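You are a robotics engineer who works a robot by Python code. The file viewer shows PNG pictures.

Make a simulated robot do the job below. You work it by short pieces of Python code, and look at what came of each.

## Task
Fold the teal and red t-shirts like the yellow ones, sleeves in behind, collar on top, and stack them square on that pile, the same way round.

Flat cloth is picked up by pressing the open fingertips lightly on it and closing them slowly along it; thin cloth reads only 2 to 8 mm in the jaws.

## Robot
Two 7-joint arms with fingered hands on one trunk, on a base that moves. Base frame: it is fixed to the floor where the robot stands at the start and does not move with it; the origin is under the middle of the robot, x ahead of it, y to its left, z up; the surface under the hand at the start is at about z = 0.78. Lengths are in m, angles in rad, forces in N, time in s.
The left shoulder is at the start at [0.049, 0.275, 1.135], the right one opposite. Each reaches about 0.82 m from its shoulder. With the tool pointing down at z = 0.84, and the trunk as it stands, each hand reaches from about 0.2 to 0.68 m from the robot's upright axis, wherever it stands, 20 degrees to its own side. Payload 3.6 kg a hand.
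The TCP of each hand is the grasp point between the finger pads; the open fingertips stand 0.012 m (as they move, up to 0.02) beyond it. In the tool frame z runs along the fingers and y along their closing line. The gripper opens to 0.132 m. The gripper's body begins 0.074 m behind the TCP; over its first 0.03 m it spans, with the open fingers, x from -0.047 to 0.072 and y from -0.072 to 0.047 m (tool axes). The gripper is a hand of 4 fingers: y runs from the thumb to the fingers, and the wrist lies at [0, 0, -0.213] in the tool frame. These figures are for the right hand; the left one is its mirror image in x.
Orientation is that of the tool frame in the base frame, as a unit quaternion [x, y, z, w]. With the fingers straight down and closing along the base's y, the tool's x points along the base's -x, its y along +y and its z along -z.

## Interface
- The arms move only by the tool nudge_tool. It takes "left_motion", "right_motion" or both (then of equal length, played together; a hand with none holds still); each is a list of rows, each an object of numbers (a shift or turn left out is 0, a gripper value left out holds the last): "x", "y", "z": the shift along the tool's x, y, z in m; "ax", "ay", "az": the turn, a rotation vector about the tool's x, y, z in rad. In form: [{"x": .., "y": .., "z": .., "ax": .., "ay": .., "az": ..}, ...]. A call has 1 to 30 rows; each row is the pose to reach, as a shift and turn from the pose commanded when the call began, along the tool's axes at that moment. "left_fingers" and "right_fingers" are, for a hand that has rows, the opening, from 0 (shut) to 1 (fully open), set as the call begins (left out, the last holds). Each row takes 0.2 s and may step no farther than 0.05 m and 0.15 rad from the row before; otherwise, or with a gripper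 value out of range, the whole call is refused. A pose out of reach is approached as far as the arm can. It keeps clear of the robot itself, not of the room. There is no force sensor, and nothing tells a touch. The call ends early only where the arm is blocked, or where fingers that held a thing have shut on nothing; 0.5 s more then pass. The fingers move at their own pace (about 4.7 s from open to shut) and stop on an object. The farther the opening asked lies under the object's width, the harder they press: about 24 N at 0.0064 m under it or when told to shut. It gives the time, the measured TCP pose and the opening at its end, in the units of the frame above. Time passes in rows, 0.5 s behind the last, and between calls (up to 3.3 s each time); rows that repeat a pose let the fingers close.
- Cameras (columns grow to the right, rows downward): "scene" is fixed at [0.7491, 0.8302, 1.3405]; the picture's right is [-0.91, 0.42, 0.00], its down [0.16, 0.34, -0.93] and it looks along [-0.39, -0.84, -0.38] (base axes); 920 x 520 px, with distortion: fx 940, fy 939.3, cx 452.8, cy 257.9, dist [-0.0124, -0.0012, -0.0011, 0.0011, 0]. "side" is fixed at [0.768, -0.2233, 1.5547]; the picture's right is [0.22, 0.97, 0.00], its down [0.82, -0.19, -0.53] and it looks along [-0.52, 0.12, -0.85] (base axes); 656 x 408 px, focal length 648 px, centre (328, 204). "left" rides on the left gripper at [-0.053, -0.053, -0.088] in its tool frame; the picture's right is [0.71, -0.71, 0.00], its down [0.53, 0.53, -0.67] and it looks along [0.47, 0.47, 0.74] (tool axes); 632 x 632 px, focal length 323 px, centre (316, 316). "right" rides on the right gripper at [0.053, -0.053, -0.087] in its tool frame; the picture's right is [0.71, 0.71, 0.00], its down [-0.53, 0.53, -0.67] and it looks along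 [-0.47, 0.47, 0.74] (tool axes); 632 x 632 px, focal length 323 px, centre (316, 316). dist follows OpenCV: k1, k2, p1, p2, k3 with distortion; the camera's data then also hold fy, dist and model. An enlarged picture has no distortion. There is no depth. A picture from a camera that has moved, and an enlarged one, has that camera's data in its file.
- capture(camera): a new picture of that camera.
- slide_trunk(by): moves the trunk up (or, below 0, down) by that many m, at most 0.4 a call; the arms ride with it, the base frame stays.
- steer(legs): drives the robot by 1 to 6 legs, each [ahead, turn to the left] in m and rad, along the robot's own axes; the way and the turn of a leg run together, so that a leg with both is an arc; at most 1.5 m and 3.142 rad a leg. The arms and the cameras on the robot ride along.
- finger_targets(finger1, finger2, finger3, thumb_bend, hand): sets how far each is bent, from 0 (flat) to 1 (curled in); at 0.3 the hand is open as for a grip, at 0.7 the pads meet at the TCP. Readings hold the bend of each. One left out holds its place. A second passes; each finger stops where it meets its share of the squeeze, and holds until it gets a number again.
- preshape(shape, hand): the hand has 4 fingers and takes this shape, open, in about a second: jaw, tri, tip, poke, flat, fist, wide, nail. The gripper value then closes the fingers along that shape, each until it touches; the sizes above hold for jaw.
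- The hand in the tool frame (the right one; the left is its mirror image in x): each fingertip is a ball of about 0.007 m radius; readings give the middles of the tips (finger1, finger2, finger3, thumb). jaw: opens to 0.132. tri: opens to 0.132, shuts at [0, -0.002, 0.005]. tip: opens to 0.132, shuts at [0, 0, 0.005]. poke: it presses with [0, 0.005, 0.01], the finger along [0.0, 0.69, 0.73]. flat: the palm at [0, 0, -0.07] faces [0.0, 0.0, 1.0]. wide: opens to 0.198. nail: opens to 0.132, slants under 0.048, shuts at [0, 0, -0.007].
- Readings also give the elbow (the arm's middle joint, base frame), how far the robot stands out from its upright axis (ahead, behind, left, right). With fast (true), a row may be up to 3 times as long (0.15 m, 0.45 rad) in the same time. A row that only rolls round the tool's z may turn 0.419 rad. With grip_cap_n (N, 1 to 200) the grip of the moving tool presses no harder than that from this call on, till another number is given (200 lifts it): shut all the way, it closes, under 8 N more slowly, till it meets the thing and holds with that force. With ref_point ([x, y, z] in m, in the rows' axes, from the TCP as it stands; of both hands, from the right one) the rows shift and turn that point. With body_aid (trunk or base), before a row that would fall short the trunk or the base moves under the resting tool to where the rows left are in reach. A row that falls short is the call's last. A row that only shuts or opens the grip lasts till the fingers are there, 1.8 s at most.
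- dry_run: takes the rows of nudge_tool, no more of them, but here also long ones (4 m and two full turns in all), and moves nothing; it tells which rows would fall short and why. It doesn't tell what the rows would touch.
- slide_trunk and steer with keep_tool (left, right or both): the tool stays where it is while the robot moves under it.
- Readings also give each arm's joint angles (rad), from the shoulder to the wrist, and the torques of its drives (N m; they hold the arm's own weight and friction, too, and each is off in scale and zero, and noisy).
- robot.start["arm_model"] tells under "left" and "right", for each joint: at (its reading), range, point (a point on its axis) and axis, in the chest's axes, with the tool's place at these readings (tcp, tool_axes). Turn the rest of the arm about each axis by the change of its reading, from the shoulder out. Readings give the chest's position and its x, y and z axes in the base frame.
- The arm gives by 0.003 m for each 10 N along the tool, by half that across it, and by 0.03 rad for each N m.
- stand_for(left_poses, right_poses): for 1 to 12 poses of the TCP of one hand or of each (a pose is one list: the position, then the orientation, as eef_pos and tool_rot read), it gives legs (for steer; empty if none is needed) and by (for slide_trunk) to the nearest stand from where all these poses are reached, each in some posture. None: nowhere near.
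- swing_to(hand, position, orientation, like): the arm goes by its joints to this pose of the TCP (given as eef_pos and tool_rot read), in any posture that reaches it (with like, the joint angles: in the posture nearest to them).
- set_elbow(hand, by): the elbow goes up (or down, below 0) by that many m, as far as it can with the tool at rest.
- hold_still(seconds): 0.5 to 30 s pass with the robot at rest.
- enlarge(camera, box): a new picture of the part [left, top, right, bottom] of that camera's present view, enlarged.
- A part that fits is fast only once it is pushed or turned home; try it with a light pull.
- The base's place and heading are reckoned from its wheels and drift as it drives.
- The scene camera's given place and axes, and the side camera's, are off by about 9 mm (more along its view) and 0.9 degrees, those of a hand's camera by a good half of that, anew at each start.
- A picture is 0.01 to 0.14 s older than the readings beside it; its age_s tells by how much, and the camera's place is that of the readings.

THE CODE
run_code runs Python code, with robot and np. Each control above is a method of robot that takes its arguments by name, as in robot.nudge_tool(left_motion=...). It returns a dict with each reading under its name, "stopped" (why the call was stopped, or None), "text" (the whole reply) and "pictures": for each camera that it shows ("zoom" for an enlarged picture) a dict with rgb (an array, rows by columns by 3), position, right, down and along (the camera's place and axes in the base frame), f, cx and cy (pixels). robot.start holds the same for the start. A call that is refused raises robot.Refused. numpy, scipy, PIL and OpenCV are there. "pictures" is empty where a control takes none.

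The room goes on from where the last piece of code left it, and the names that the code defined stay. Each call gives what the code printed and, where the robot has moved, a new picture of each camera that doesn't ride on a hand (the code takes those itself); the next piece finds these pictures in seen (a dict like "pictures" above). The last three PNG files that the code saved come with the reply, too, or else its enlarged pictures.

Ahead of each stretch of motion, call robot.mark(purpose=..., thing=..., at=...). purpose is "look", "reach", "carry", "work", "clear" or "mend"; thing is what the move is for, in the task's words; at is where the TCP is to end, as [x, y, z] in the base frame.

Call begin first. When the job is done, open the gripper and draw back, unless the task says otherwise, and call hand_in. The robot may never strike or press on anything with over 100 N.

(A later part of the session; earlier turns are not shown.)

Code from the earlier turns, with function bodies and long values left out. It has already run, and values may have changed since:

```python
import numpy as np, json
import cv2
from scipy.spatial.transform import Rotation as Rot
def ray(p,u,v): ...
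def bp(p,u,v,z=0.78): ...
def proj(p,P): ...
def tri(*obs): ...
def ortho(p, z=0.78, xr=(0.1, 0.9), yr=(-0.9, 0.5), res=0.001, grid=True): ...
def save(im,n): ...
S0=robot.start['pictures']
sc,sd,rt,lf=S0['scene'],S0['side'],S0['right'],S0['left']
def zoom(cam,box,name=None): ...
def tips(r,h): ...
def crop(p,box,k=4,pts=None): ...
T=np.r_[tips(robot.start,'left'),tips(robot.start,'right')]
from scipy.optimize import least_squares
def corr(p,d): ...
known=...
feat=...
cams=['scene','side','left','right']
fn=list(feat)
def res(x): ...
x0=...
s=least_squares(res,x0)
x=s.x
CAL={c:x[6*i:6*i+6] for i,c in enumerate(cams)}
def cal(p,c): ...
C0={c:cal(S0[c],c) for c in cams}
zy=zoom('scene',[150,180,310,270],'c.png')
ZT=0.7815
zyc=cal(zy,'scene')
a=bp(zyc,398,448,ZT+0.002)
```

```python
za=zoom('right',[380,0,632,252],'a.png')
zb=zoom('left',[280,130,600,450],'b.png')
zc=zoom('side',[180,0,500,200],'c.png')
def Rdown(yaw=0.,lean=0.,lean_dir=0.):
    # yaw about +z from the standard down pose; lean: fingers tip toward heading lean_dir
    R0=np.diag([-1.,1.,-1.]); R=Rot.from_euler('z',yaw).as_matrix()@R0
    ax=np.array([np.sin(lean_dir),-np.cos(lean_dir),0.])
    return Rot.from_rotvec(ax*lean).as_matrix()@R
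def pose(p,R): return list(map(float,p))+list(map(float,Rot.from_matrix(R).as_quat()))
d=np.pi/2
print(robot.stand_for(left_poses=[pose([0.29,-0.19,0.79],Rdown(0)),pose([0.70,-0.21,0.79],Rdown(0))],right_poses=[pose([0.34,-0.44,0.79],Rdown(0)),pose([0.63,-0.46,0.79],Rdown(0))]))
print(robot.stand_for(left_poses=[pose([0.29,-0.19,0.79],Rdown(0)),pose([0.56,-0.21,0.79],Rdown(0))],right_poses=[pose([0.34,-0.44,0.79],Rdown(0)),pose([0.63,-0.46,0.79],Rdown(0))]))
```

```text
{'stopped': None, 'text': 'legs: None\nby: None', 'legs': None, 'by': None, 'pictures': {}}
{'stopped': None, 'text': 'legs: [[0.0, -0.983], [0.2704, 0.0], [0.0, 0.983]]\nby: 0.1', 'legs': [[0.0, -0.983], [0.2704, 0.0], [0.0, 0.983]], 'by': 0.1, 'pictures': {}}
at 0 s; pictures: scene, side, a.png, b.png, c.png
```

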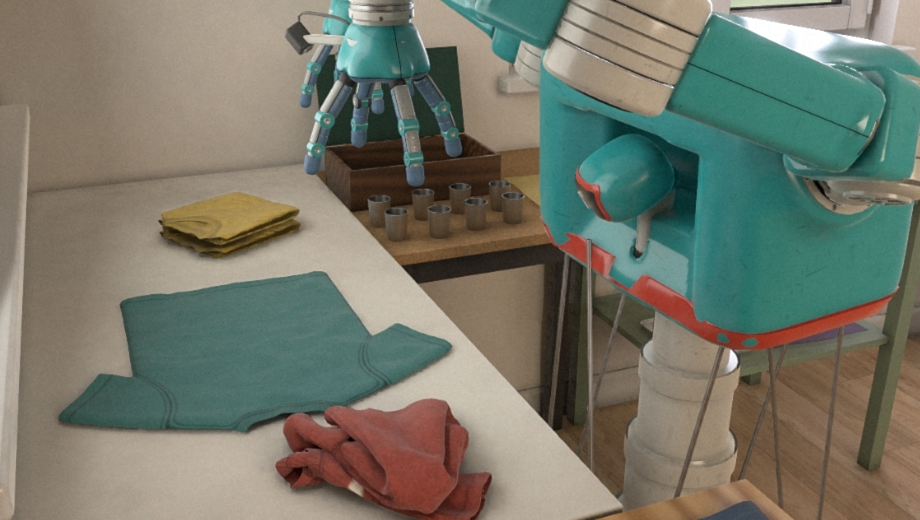

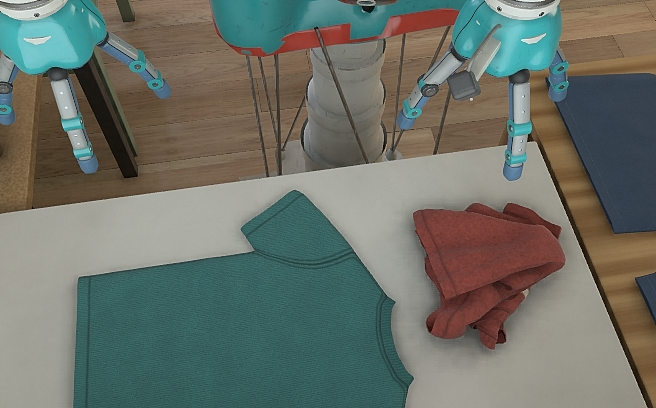

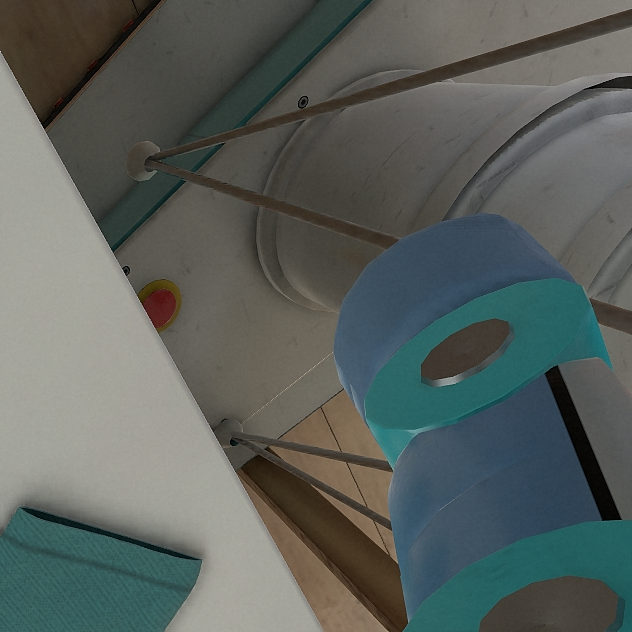

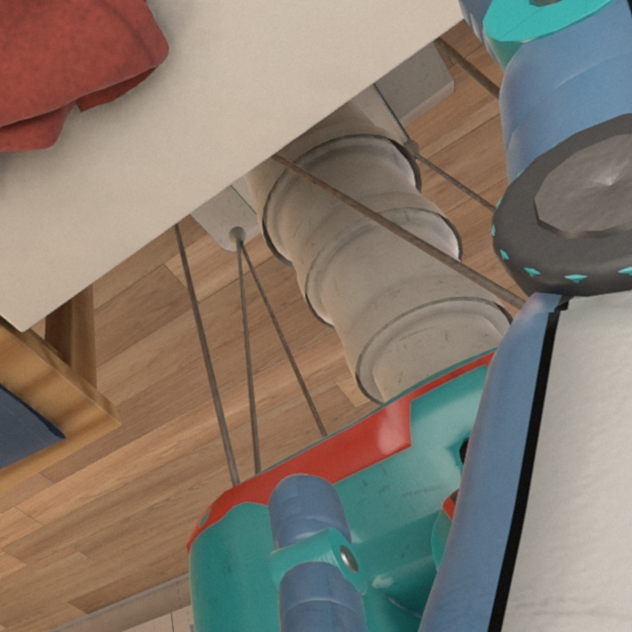

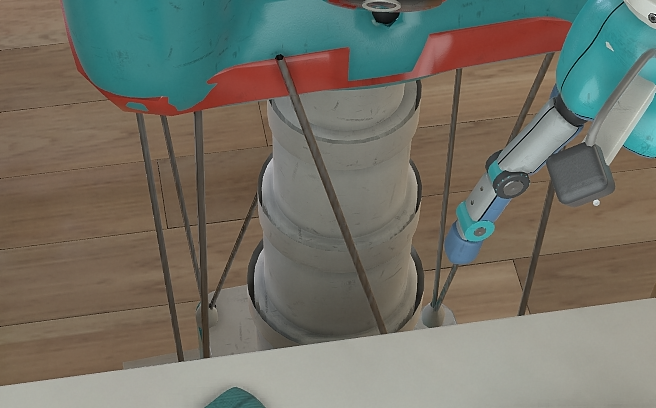

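```python
A=cal(za,'right');B=cal(zb,'left');Cc=cal(zc,'side'); SC=C0['scene']; SD=C0['side']; RT=C0['right']; LF=C0['left']
print('rod top front',tri((SC,589,240),(Cc,280,59)))
print('foot LR',tri((B,237,236),(Cc,435,306)))
print('foot RR',tri((B,413,150),(Cc,212,305)))
for z in (0.15,0.2,0.25,0.3): print(z,'FR',bp(A,150,163,z).round(3),'FL',bp(A,235,438,z).round(3),'edge',bp(A,45,125,z).round(3),bp(A,165,0,z).round(3),'rear corner',bp(B,455,85,z).round(3),bp(Cc,123,362,z).round(3))
print('wood table corner',tri((SC,745,481),(LF,339,341)))
for z in (0.7,0.72,0.74,0.76,0.78): print(z,'cup table',bp(SC,404,265,z).round(3),bp(SC,555,244,z).round(3),bp(SD,33,205,z).round(3),bp(SD,42,80,z).round(3))
print('cup leg',bp(SD,130,177,0).round(3),bp(SC,552,427,0).round(3))
print('chair leg',bp(SC,870,468,0).round(3),bp(SC,578,423,0).round(3))
print('chest corner',tri((SC,553,245),(SD,245,55)))
print('table edge',bp(SC,404,267,ZT).round(3),bp(SC,622,511,ZT).round(3),bp(SC,318,178,ZT).round(3))
```

```text
rod top front (array([ 0.1122, -0.0808,  0.9327]), [0.0003, 0.0003])
foot LR (array([-0.0682,  0.1341,  0.3519]), [0.0017, 0.0017])
foot RR (array([-0.1261, -0.1116,  0.3542]), [0.0003, 0.0003])
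0.15 FR [ 0.097 -0.132  0.15 ] FL [0.164 0.174 0.15 ] edge [ 0.153 -0.23   0.15 ] [ 0.026 -0.225  0.15 ] rear corner [-0.216 -0.225  0.15 ] [-0.213 -0.221  0.15 ]
0.2 FR [ 0.105 -0.145  0.2  ] FL [0.169 0.145 0.2  ] edge [ 0.158 -0.238  0.2  ] [ 0.038 -0.233  0.2  ] rear corner [-0.184 -0.216  0.2  ] [-0.179 -0.221  0.2  ]
0.25 FR [ 0.113 -0.159  0.25 ] FL [0.174 0.117 0.25 ] edge [ 0.164 -0.247  0.25 ] [ 0.049 -0.242  0.25 ] rear corner [-0.151 -0.207  0.25 ] [-0.144 -0.221  0.25 ]
0.3 FR [ 0.121 -0.172  0.3  ] FL [0.179 0.088 0.3  ] edge [ 0.169 -0.255  0.3  ] [ 0.061 -0.251  0.3  ] rear corner [-0.118 -0.198  0.3  ] [-0.109 -0.221  0.3  ]
wood table corner (array([0.1246, 0.239 , 0.7821]), [0.002, 0.002])
0.7 cup table [ 0.137 -0.617  0.7  ] [-0.166 -0.592  0.7  ] [ 0.147 -0.539  0.7  ] [-0.113 -0.525  0.7  ]
0.72 cup table [ 0.155 -0.573  0.72 ] [-0.139 -0.549  0.72 ] [ 0.162 -0.532  0.72 ] [-0.093 -0.518  0.72 ]
0.74 cup table [ 0.174 -0.528  0.74 ] [-0.111 -0.505  0.74 ] [ 0.176 -0.524  0.74 ] [-0.072 -0.511  0.74 ]
0.76 cup table [ 0.192 -0.484  0.76 ] [-0.083 -0.462  0.76 ] [ 0.19  -0.517  0.76 ] [-0.052 -0.504  0.76 ]
0.78 cup table [ 0.211 -0.44   0.78 ] [-0.055 -0.419  0.78 ] [ 0.205 -0.51   0.78 ] [-0.031 -0.497  0.78 ]
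cup leg [-0.389 -0.529  0.   ] [-0.432 -0.973  0.   ]
chair leg [-1.048 -0.476  0.   ] [-0.505 -0.961  0.   ]
chest corner (array([ 0.0991, -0.1808,  0.89  ]), [0.002, 0.002])
table edge [ 0.215 -0.429  0.782] [0.264 0.224 0.782] [ 0.191 -0.93   0.782]
at 0 s; pictures: none, as the robot has not moved
```

```python
for xx in (0.6,0.63,0.66,0.7,0.75):
    r=robot.stand_for(left_poses=[pose([xx,0.275,0.79],Rdown(0))]); print(xx,r['legs'],r['by'])
AM=robot.start['arm_model']
def fk(h,q,full=False):
    m=AM[h]; R=np.eye(3); t=np.zeros(3); pts=[]
    for i in range(7):
        p=np.array(m['point'][i]); a=np.array(m['axis'][i]); a=a/np.linalg.norm(a)
        pts.append(R@p+t)
        Ri=Rot.from_rotvec(a*(q[i]-m['at'][i])).as_matrix()
        t=t+R@(p-Ri@p); R=R@Ri
    P=R@np.array(m['tcp'])+t; Rt=R@np.array(m['tool_axes']).T
    return (P,Rt,pts) if full else (P,Rt)
for h in ('left','right'):
    p=np.array(AM[h]['point']); print(h,np.linalg.norm(np.diff(p,axis=0),axis=1).round(3), np.linalg.norm(p[3]-p[1]),np.linalg.norm(p[5]-p[3]))
def rows_to(h,st,P,R):
    p0=np.array(st[h+'_eef_pos']);R0=Rot.from_quat(st[h+'_tool_rot']).as_matrix()
    d=R0.T@(np.array(P)-p0); w=Rot.from_matrix(R0.T@R).as_rotvec()
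    return dict(zip(('x','y','z','ax','ay','az'),map(float,np.r_[d,w])))
for P in ([0.63,0.275,0.79],[0.68,0.275,0.79],[0.75,0.275,0.79]):
    r=robot.dry_run(left_motion=[rows_to('left',robot.start,P,Rdown(0))]); print(P,r['text'])
```

```text
0.6 [[0.0, -0.785], [0.1061, 0.0], [0.0, 0.785]] -0.1
0.63 [[0.0, -0.464], [0.1677, 0.0], [0.0, 0.464]] 0.0
0.66 [[0.0, -0.464], [0.1677, 0.0], [0.0, 0.464]] 0.0
0.7 [[0.0, -0.464], [0.1677, 0.0], [0.0, 0.202]] 0.0
0.75 [[0.0, -0.464], [0.1677, 0.0], [0.0, 0.202]] -0.1
left [0.068 0.094 0.22  0.097 0.196 0.055] 0.31333161347045724 0.2894622082414214
right [0.068 0.094 0.22  0.097 0.196 0.055] 0.3134053445619587 0.2894658874548088
[0.63, 0.275, 0.79] every row is in reach
left fingertips at the last pose, as now bent (base frame): [[0.702, 0.275, 0.787], [0.629, 0.348, 0.787], [0.556, 0.275, 0.787], [0.629, 0.202, 0.787]]
[0.68, 0.275, 0.79] left hand would fall short: row 1 (row 1: the arm is stretched; short by 0.06 m and 0.0 rad; the last pose is in reach with the trunk moved by -0.2 m; with body_aid the robot looks for a place from which the rows are in reach)
left fingertips at the last pose, as now bent (base frame): [[0.752, 0.275, 0.787], [0.679, 0.348, 0.787], [0.606, 0.275, 0.787], [0.679, 0.202, 0.787]]
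[0.75, 0.275, 0.79] left hand would fall short: row 1 (row 1: the arm is stretched; short by 0.161 m and 0.0 rad; no clear posture reaches the last pose from here; it does with the base 0.2 m ahead and 0.0 to the left; with body_aid the robot looks for a place from which the rows are in reach)
left fingertips at the last pose, as now bent (base frame): [[0.822, 0.275, 0.787], [0.749, 0.348, 0.787], [0.676, 0.275, 0.787], [0.749, 0.202, 0.787]]
at 0 s; pictures: scene, side
```

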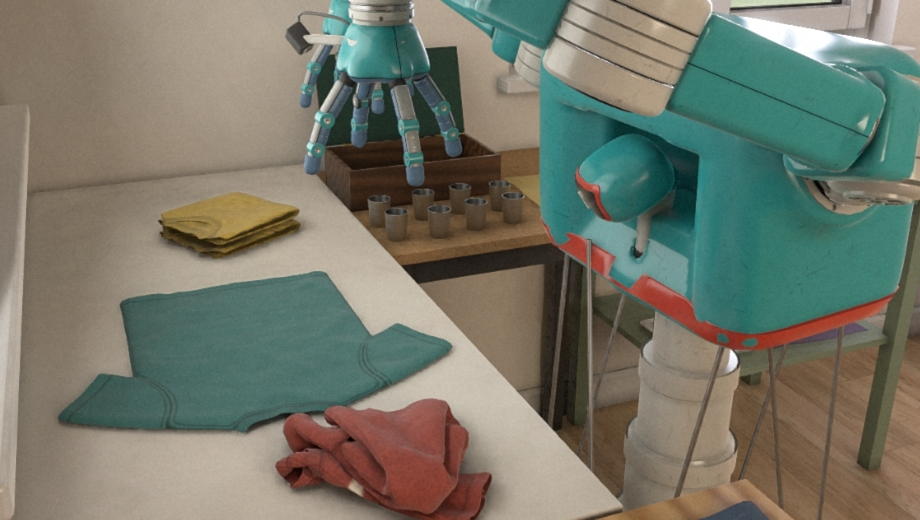

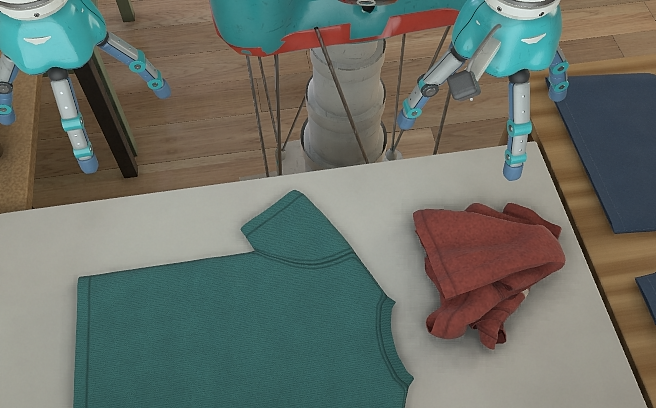

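```python
robot.mark(purpose="reach",thing="teal t-shirt (stand in front of it)",at=[0.30,-0.19,0.90])
st=robot.steer(legs=[[-0.32,0.0]])
print(st['text'])
```

```text
time: 2.4
left_eef_pos: [0.0933, 0.0105, 1.1034]
left_tool_rot: [0.002, 1.0, -0.002, 0.0]
left_gripper_width: 0.132
left_shape: jaw
left_bend: [0.3, 0.3, 0.3, 0.3]
left_fingertips: [[-0.0728, 0.0003, 0.0053], [-0.0002, 0.0729, 0.0047], [0.0735, 0.0001, 0.0048], [0.0002, -0.0733, 0.005]]
left_joint angles: [1.927, 0.531, -1.155, 1.457, -1.225, 1.773, -0.176]
left_joint torques: [14.19, 4.3, 5.63, -1.34, -0.07, 0.03, 0.12]
left_elbow: [0.019, 0.282, 1.2492]
right_eef_pos: [-0.0109, -0.3497, 1.0818]
right_tool_rot: [0.0, 1.0, 0.004, -0.001]
right_gripper_width: 0.132
right_shape: jaw
right_bend: [0.3, 0.3, 0.3, 0.3]
right_fingertips: [[0.072, 0.0, 0.0053], [-0.0001, 0.072, 0.0047], [-0.0714, 0.0, 0.0052], [0.0006, -0.0728, 0.0047]]
right_joint angles: [1.707, 1.731, -1.157, 2.225, -1.035, 1.719, 2.499]
right_joint torques: [5.46, 1.12, 4.3, -2.92, -0.02, -0.07, -0.04]
right_elbow: [-0.1999, -0.562, 1.2381]
trunk travel left (down, up): [-0.386, 0.289]
robot x, y, heading: [-0.3228, -0.0002, -0.001]
stands out: [0.5, 0.26, 0.36, 0.63]
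chest position: [-0.3131, -0.0007, 1.1093]
chest axes: [[0.999, 0.0001, -0.0438], [-0.0001, 1.0, 0.0], [0.0438, 0.0, 0.999]]
at 2 s; pictures: scene, side
```

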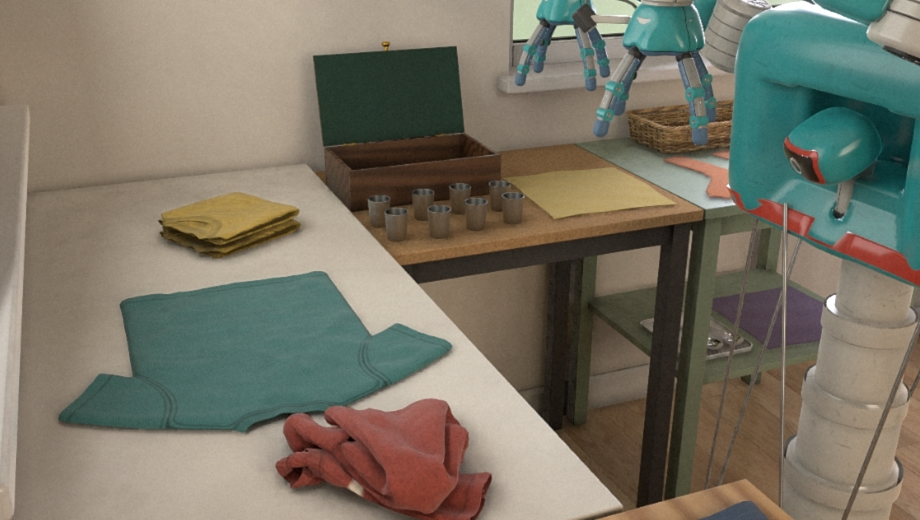

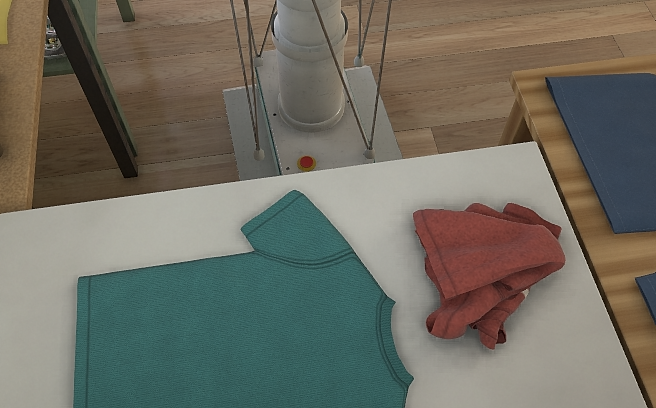

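```python
import time
def cap(c):
    return cal(robot.capture(camera=c)['pictures'][c],c)
L1=cap('left');R1=cap('right'); save(L1['rgb'],'a.png'); save(R1['rgb'],'b.png')
zs=cal(zoom('side',[160,20,460,200],'c.png'),'side')
```

```text
at 2 s; pictures: a.png, b.png, c.png
```

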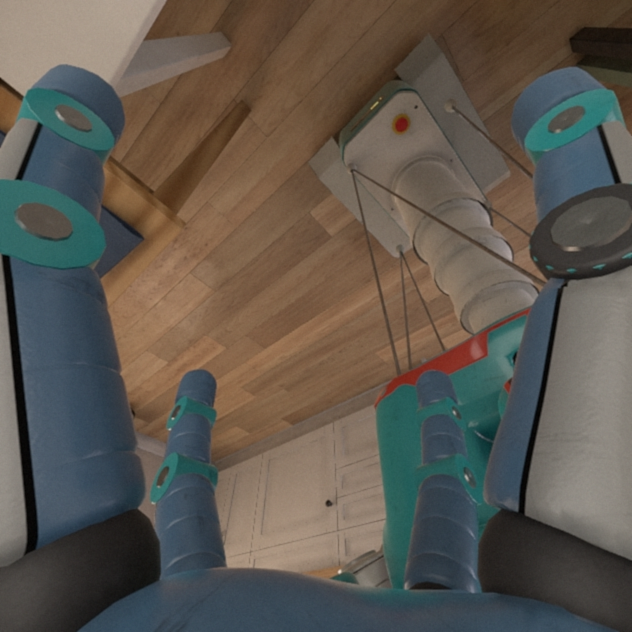

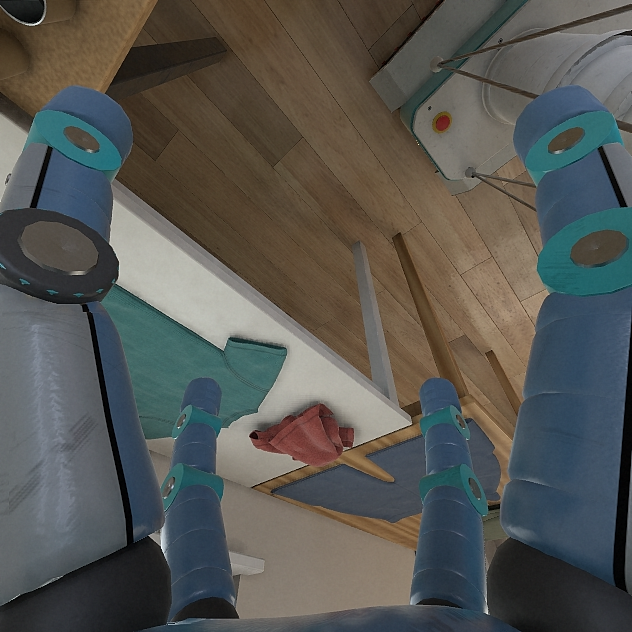

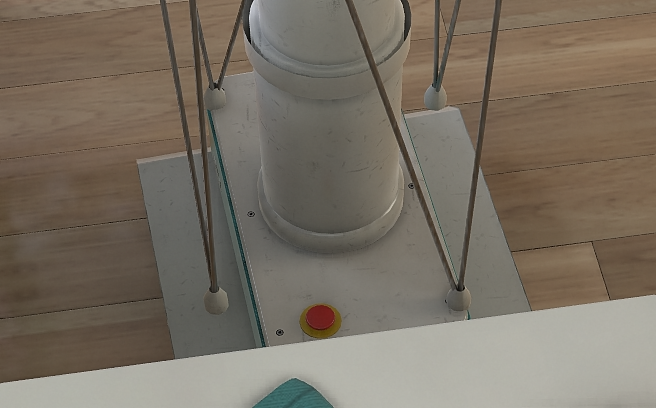

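```python
o=np.array([-0.3228,0,0])
for n,t in (('fender FR',tri((L1,429,36),(R1,370,80))),('estop',tri((L1,401,124),(R1,441,122),(zs,321,318))),('fender RR',tri((L1,509,171),(zs,136,160))),('FL foot',tri((L1,353,166),(R1,470,173),(zs,459,298))),('FR foot',tri((L1,450,106),(R1,437,63),(zs,217,300)))):
    print(n,(t[0]-o).round(3),t[1])
print('front',(bp(L1,365,98,0.22)-o).round(3),(bp(R1,415,140,0.22)-o).round(3),'fender FL',(bp(L1,309,163,0.2)-o).round(3))
print('cup leg foot',bp(R1,228,55,0).round(3),bp(R1,218,37,0).round(3),'top',bp(R1,108,97,0.68).round(3), 'rear leg',bp(L1,572,45,0).round(3))
print('white leg',bp(R1,358,241,0).round(3),bp(L1,228,42,0).round(3),'wood leg',bp(R1,397,234,0).round(3))
print('cup table edge',bp(R1,157,0,.74).round(3),bp(R1,107,88,.74).round(3))
```

```text
fender FR [ 0.238 -0.228  0.121] [0.0014, 0.0014]
estop [ 0.17  -0.058  0.25 ] [0.0041, 0.0008, 0.0048]
fender RR [-0.212 -0.224  0.139] [0.0032, 0.0032]
FL foot [0.181 0.098 0.258] [0.0076, 0.0032, 0.0062]
FR foot [ 0.116 -0.166  0.248] [0.0045, 0.0006, 0.0045]
front [ 0.272 -0.032  0.22 ] [ 0.237 -0.059  0.22 ] fender FL [0.261 0.183 0.2  ]
cup leg foot [ 0.155 -0.533  0.   ] [ 0.142 -0.575  0.   ] top [ 0.169 -0.541  0.68 ] rear leg [-0.415 -0.526  0.   ]
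white leg [0.275 0.169 0.   ] [0.283 0.156 0.   ] wood leg [0.147 0.255 0.   ]
cup table edge [ 0.031 -0.521  0.74 ] [ 0.133 -0.528  0.74 ]
at 2 s; pictures: none, as the robot has not moved
```

```python
from scipy.interpolate import PchipInterpolator
from scipy.spatial.transform import RotationSpline, Slerp
CMD={}; ST={}
def meas(h,s=None):
    s=s or ST['s']; return np.array(s[h+'_eef_pos']),Rot.from_quat(s[h+'_tool_rot']).as_matrix()
def sync(s):
    ST['s']=s
    for h in ('left','right'): CMD[h]=meas(h)
def brief(s=None):
    s=s or ST['s']
    print('t',s['time'],'stopped',s['stopped'],'base',s['robot x, y, heading'],'chest',s['chest position'])
    for h in ('left','right'):
        P,R=meas(h,s); e=P-CMD[h][0]; er=Rot.from_matrix(R@CMD[h][1].T).as_rotvec()
        print(h,P.round(4),'err',(e*1000).round(1),er.round(3),'w',s[h+'_gripper_width'],'bend',s[h+'_bend'],'\n   q',s[h+'_joint angles'],'tq',s[h+'_joint torques'],'elbow',s[h+'_elbow'],'\n   tips',tips(s,h).round(4).tolist())
def path(h,keys,n,ease=True,ts=None,start=None):
    ks=[start or CMD[h]]+list(keys)
    P=np.array([k[0] for k in ks],float); Rs=Rot.from_matrix(np.array([k[1] for k in ks]))
    if ts is None:
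        d=np.linalg.norm(np.diff(P,axis=0),axis=1)+0.1*np.array([(Rs[i+1]*Rs[i].inv()).magnitude() for i in range(len(ks)-1)])+1e-5
        ts=np.r_[0,np.cumsum(d)]/d.sum()
    else: ts=np.r_[0,ts]
    t=np.arange(1,n+1)/n
    if ease: t=0.45*t+0.55*(1-np.cos(np.pi*t))/2
    t=np.clip(t,0,1)
    Pi=PchipInterpolator(ts,P)(t) if len(ks)>2 else P[0]+t[:,None]*(P[1]-P[0])
    Ri=Slerp(ts/ts[-1],Rs)(t).as_matrix()
    return list(zip(Pi,Ri))
def torows(h,poses):
    p0,R0=CMD[h]; out=[]
    for P,R in poses:
        out.append(dict(zip(('x','y','z','ax','ay','az'),map(float,np.r_[R0.T@(np.array(P)-p0),Rot.from_matrix(R0.T@R).as_rotvec()]))))
    return out
def go(left=None,right=None,lf=None,rf=None,dry=False,quiet=False,**kw):
    a={}
    if left is not None: a['left_motion']=torows('left',left)
    if right is not None: a['right_motion']=torows('right',right)
    if dry:
        r=robot.dry_run(**a); print(r['text']); return r
    if lf is not None: a['left_fingers']=lf
    if rf is not None: a['right_fingers']=rf
    s=robot.nudge_tool(**a,**kw); ST['s']=s
    if left is not None: CMD['left']=(np.array(left[-1][0]),left[-1][1])
    if right is not None: CMD['right']=(np.array(right[-1][0]),right[-1][1])
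    if not quiet or s['stopped']: brief(s)
    if s['stopped']: print(s['text'][:600]); sync(s)
    return s
robot.mark(purpose="reach",thing="teal t-shirt (stand in front of it)",at=[0.30,-0.19,0.90])
sync(robot.steer(legs=[[0,-0.93],[0.391,0.73]])); brief()
```

```text
t 7.9 stopped None base [0.0071, -0.2112, -0.181] chest [0.0163, -0.2117, 1.109]
left [ 0.4179 -0.2733  1.1033] err [0. 0. 0.] [0. 0. 0.] w 0.132 bend [0.3, 0.3, 0.3, 0.3] 
   q [1.929, 0.529, -1.155, 1.456, -1.225, 1.775, -0.176] tq [14.23, 3.75, 5.49, -1.74, -0.08, 0.04, 0.05] elbow [0.3919, 0.0069, 1.249] 
   tips [[0.4895, -0.2863, 1.0979], [0.4314, -0.2017, 1.0984], [0.3457, -0.2597, 1.0986], [0.4043, -0.3453, 1.0985]]
right [ 0.2511 -0.6093  1.0812] err [0. 0. 0.] [0. 0. 0.] w 0.132 bend [0.3, 0.3, 0.3, 0.3] 
   q [1.705, 1.731, -1.155, 2.225, -1.037, 1.719, 2.498] tq [5.17, 0.76, 4.17, -3.3, -0.06, -0.01, -0.04] elbow [0.026, -0.784, 1.2379] 
   tips [[0.1802, -0.5964, 1.0762], [0.2641, -0.5385, 1.0769], [0.3213, -0.6221, 1.0757], [0.2374, -0.6808, 1.0761]]
at 8 s; pictures: scene, side
```

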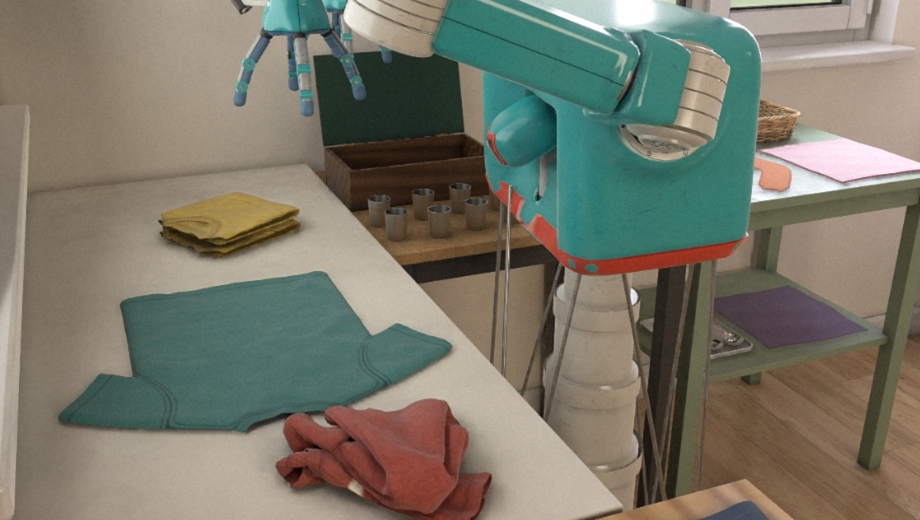

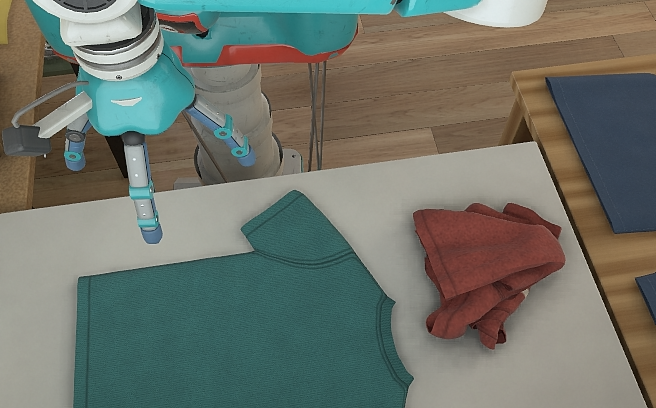

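```python
def fixed():
    return cal(seen['scene'],'scene'),cal(seen['side'],'side')
sc1,sd1=fixed(); T1=np.r_[tips(ST['s'],'left'),tips(ST['s'],'right')]
a=crop(sc1,(210,0,410,130),4,T1); b=crop(sd1,(50,130,280,260),4,T1)
save(np.hstack([a,b]),'a.png')
L2=cap('left');R2=cap('right')
save(ortho(R2,z=ZT+.005,res=0.00125,yr=(-1.0,0.3)),'b.png')
save(ortho(L2,z=ZT+.005,res=0.00125,yr=(-1.0,0.3)),'c.png')
```

```text
at 8 s; pictures: a.png, b.png, c.png
```

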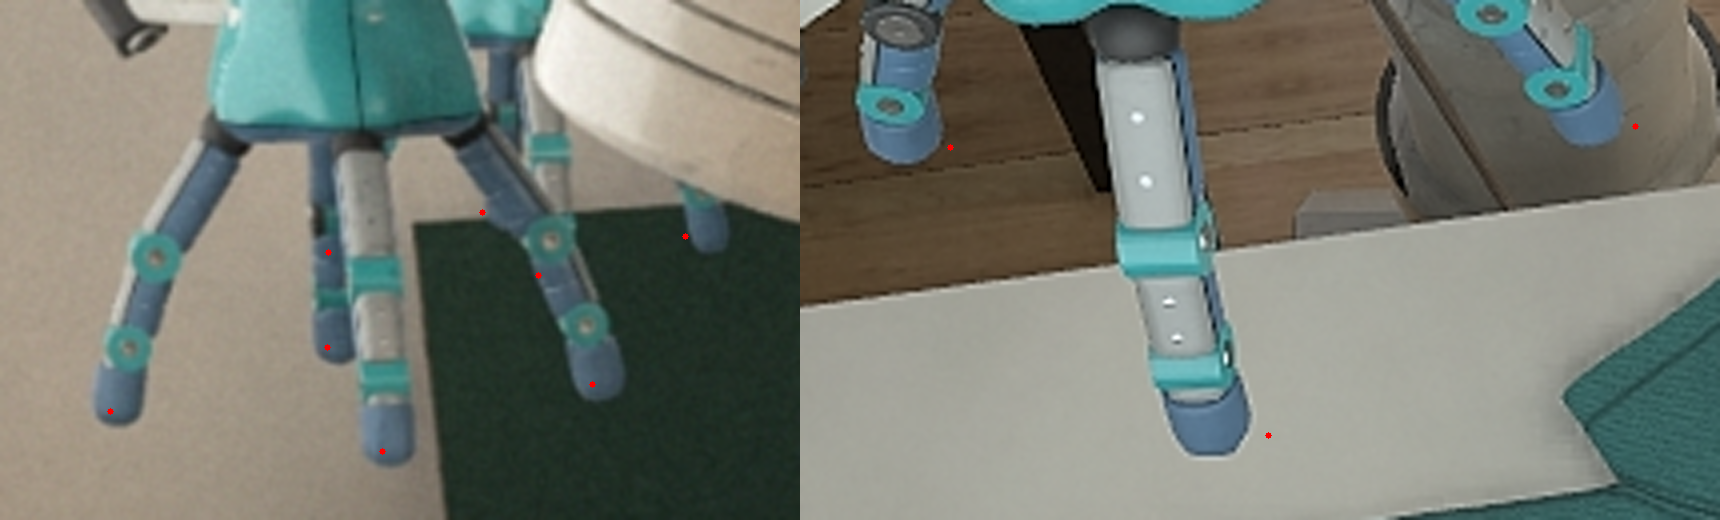

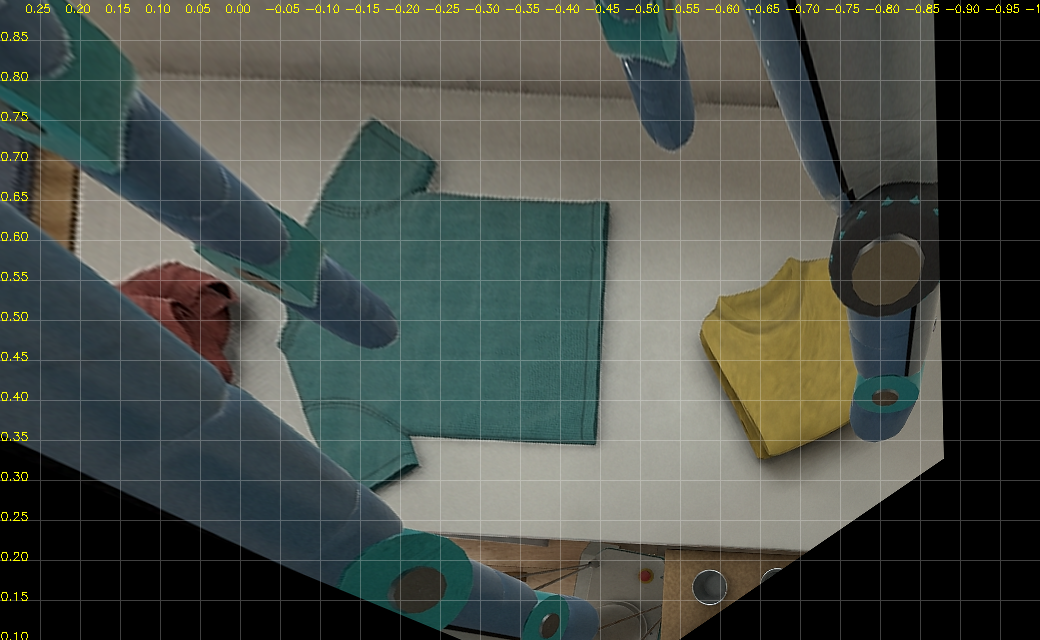

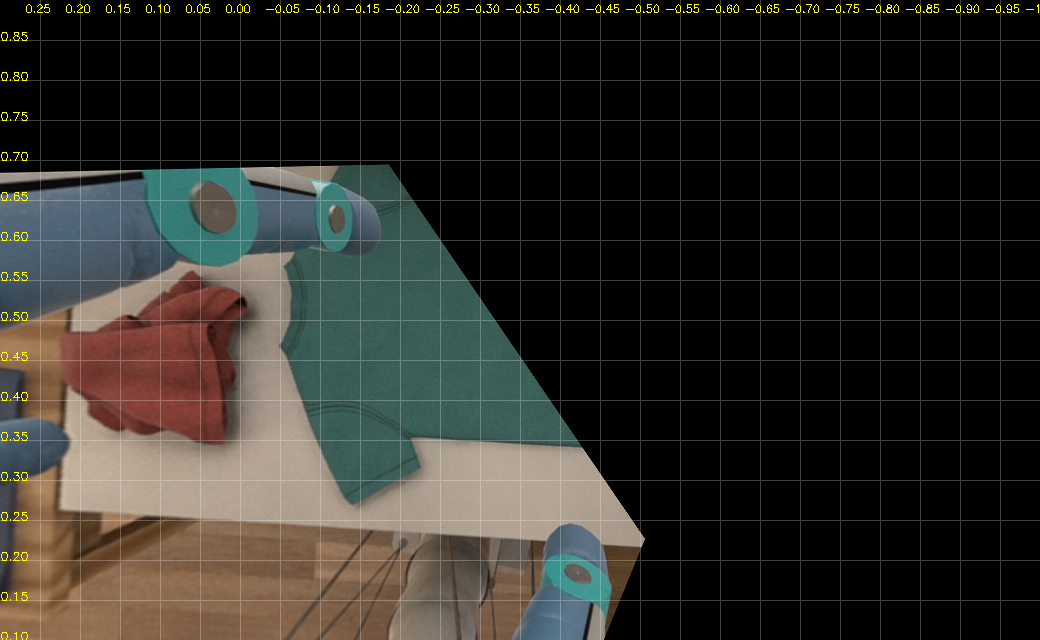

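```python
ODO=dict(c=np.array([0.35,-0.22,0]),d=np.array([0.006,0.007,0]),th=0.012)
def toodo(p):
    R=Rot.from_euler('z',ODO['th']).as_matrix(); q=dict(p)
    q['position']=R@(np.array(p['position'])-ODO['c'])+ODO['c']+ODO['d']
    for k in ('right','down','along'): q[k]=R@np.array(p[k])
    return q
def fixed(): return toodo(cal(seen['scene'],'scene')),toodo(cal(seen['side'],'side'))
SH=dict(o=np.array([0.516,-0.053]),u=np.array([-0.05,-0.9987]),v=np.array([0.9987,-0.05]))
def uv(u,v,z): return np.r_[SH['o']+u*SH['u']+v*SH['v'],z]
def inv(P): d=np.array(P[:2])-SH['o']; return np.array([d@SH['u'],d@SH['v']]).round(4)
for n,P in dict(st=(0.271,-0.140),sl=(0.317,-0.224),pit=(0.355,-0.214),hem=(0.345,-0.444),hemF=(0.647,-0.461),stF=(0.752,-0.167)).items(): print(n,inv(P))
YAW=np.pi/2-0.05; RD=Rdown(YAW)
robot.mark(purpose="reach",thing="teal t-shirt, near sleeve and hem corner",at=list(uv(0.135,-0.2,0.80)))
sync(robot.preshape(shape='tip',hand='left')); sync(robot.preshape(shape='tip',hand='right')); brief()
print(ST['s']['left_fingertips'])
pl=path('left',[(uv(0.135,-0.19,0.93),Rdown(1.2)),(uv(0.135,-0.2,0.85),RD)],16)
pr=path('right',[(uv(0.40,-0.14,0.93),Rdown(1.2)),(uv(0.385,-0.135,0.85),RD)],16)
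go(pl,pr,dry=True)
```

```text
st [ 0.0991 -0.2403]
sl [ 0.1807 -0.1902]
pit [ 0.1688 -0.1527]
hem [ 0.399  -0.1512]
hemF [0.4009 0.1512]
stF [0.1021 0.2414]
t 9.7 stopped None base [0.0071, -0.2112, -0.181] chest [0.0166, -0.2118, 1.1089]
left [ 0.4182 -0.2736  1.1031] err [0. 0. 0.] [0. 0. 0.] w 0.1318 bend [0.06, 0.3, 0.06, 0.3] 
   q [1.927, 0.529, -1.155, 1.456, -1.225, 1.775, -0.176] tq [14.2, 4.12, 5.55, -1.71, -0.06, 0.07, 0.08] elbow [0.3921, 0.0072, 1.2489] 
   tips [[0.5113, -0.2912, 1.1105], [0.4317, -0.202, 1.0982], [0.324, -0.2563, 1.1115], [0.4046, -0.3456, 1.0983]]
right [ 0.2514 -0.6095  1.0811] err [0. 0. 0.] [0. 0. 0.] w 0.132 bend [0.09, 0.3, 0.09, 0.24] 
   q [1.705, 1.731, -1.155, 2.225, -1.037, 1.719, 2.498] tq [5.37, 1.03, 4.42, -3.06, 0.02, -0.02, -0.06] elbow [0.026, -0.784, 1.2379] 
   tips [[0.1611, -0.5931, 1.086], [0.2644, -0.5386, 1.077], [0.3419, -0.6262, 1.0859], [0.2378, -0.681, 1.0758]]
[[-0.0947, -0.0003, -0.0076], [-0.0002, 0.0729, 0.0047], [0.0958, -0.0003, -0.0082], [0.0002, -0.0733, 0.005]]
every row is in reach
left fingertips at the last pose, as now bent (base frame): [[0.314, -0.083, 0.859], [0.236, -0.174, 0.846], [0.304, -0.272, 0.859], [0.382, -0.181, 0.847]]
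right fingertips at the last pose, as now bent (base frame): [[0.356, -0.523, 0.856], [0.289, -0.427, 0.846], [0.366, -0.339, 0.856], [0.434, -0.435, 0.846]]
at 10 s; pictures: scene, side
```

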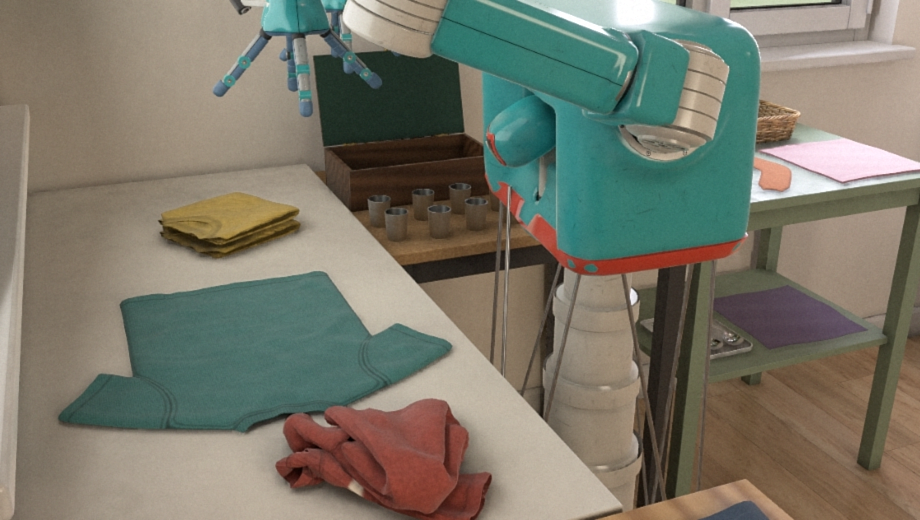

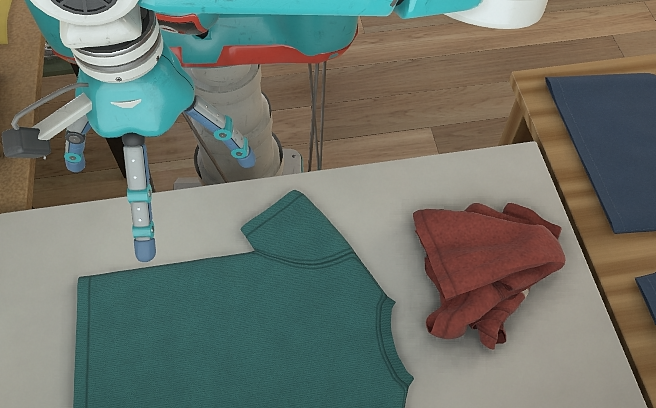

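```python
go(pl,pr,lf=0.28,rf=0.28)
print(ST['s']['left_fingertips'],ST['s']['right_fingertips'])
def marks(p,pts,col=(255,0,0),im=None):
    im=np.ascontiguousarray(p['rgb']).copy() if im is None else im
    for u,v in proj(p,np.array(pts)): cv2.circle(im,(int(round(u)),int(round(v))),3,col,-1)
    return im
def handview(name='h.png',z=ZT+0.004):
    out=[];ims=[]
    for h in ('left','right'):
        p=cap(h); out.append(p); t=tips(ST['s'],h)[[1,3]]; g=t.copy(); g[:,2]=z
        ims.append(marks(p,g,(255,255,0),marks(p,t)))
    save(np.hstack(ims),name); return out
Lh,Rh=handview()
```

```text
t 14.0 stopped None base [0.0071, -0.2112, -0.181] chest [0.0165, -0.2116, 1.1122]
left [ 0.3093 -0.1773  0.8515] err [-0.2  0.5  1.5] [ 0.001  0.001 -0.002] w 0.0365 bend [0.06, 0.59, 0.06, 0.59] 
   q [1.604, 0.668, -1.588, 2.241, -1.682, 1.278, 2.026] tq [12.5, 2.99, 5.18, 0.33, -0.03, 0.12, 0.04] elbow [0.4171, 0.076, 1.153] 
   tips [[0.3146, -0.0828, 0.8592], [0.2845, -0.1759, 0.847], [0.3046, -0.273, 0.8596], [0.334, -0.1778, 0.8464]]
right [ 0.3617 -0.4316  0.8494] err [-0.2 -0.9 -0.6] [-0.003  0.     0.002] w 0.0382 bend [0.11, 0.59, 0.09, 0.58] 
   q [1.379, 0.876, -1.388, 2.032, -1.682, 1.41, 1.306] tq [9.28, 3.69, 5.24, 0.74, 0.01, -0.05, -0.08] elbow [0.2461, -0.6921, 1.114] 
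   tips [[0.3571, -0.5214, 0.8533], [0.3371, -0.4307, 0.8444], [0.3664, -0.339, 0.8557], [0.3874, -0.4325, 0.8447]]
[[-0.0947, -0.0003, -0.0076], [-0.0001, 0.0248, 0.0045], [0.0958, -0.0003, -0.0082], [-0.0008, -0.0247, 0.0051]] [[0.0899, 0.0003, -0.0036], [0.0003, 0.0246, 0.005], [-0.0927, -0.0002, -0.0066], [-0.0003, -0.0257, 0.0047]]
at 14 s; pictures: scene, side, h.png
```

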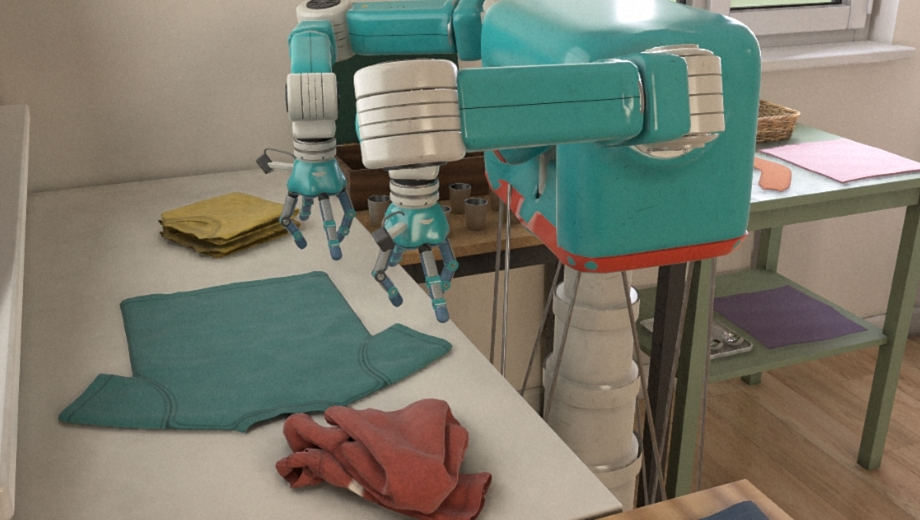

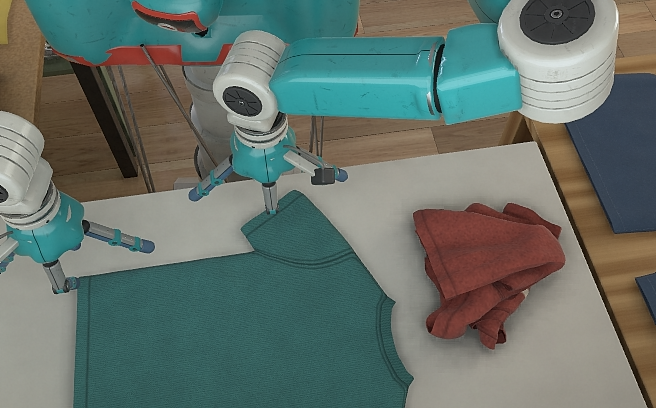

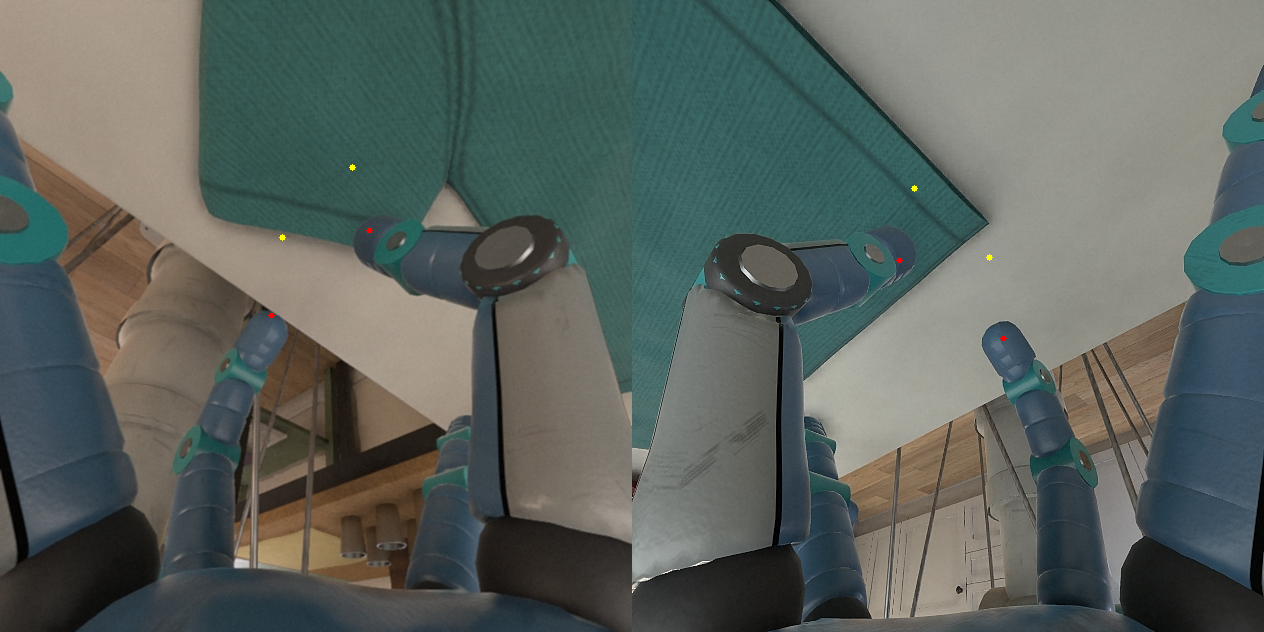

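```python
def uncal(c): return robot.capture(camera=c)['pictures'][c]
Lu,Ru=uncal('left'),uncal('right')
for h,p in (('left',Lu),('right',Ru)):
    t=tips(ST['s'],h); print(h,proj(p,t).round(1).tolist(),proj(cal(p,h),t).round(1).tolist(), np.linalg.norm(t-p['position'],axis=1).round(3))
def circ(p,box,t,k=4):
    im=crop(p,box,k)
    for P in t:
        u,v=proj(p,P)[0]; r=p['f']*0.007/((P-p['position'])@p['along'])
        cv2.circle(im,(int((u-box[0])*k),int((v-box[1])*k)),int(r*k),(255,0,0),1)
    return im
save(np.hstack([circ(Lu,(220,190,420,390),tips(ST['s'],'left')[[1,3]]),circ(Ru,(212,190,412,390),tips(ST['s'],'right')[[1,3]])]),'a.png')
```

```text
left [[-18.9, 74.4], [272.1, 332.6], [458.6, 426.2], [367.1, 255.2]] [[-44.9, 21.1], [270.5, 315.1], [462.2, 412.5], [368.8, 230.3]] [0.105 0.131 0.176 0.11 ]
right [[603.1, 99.2], [357.0, 331.8], [176.4, 420.2], [257.9, 257.1]] [[658.0, 82.3], [370.8, 338.4], [179.6, 430.4], [267.0, 259.8]] [0.106 0.132 0.176 0.111]
at 14 s; pictures: a.png
```

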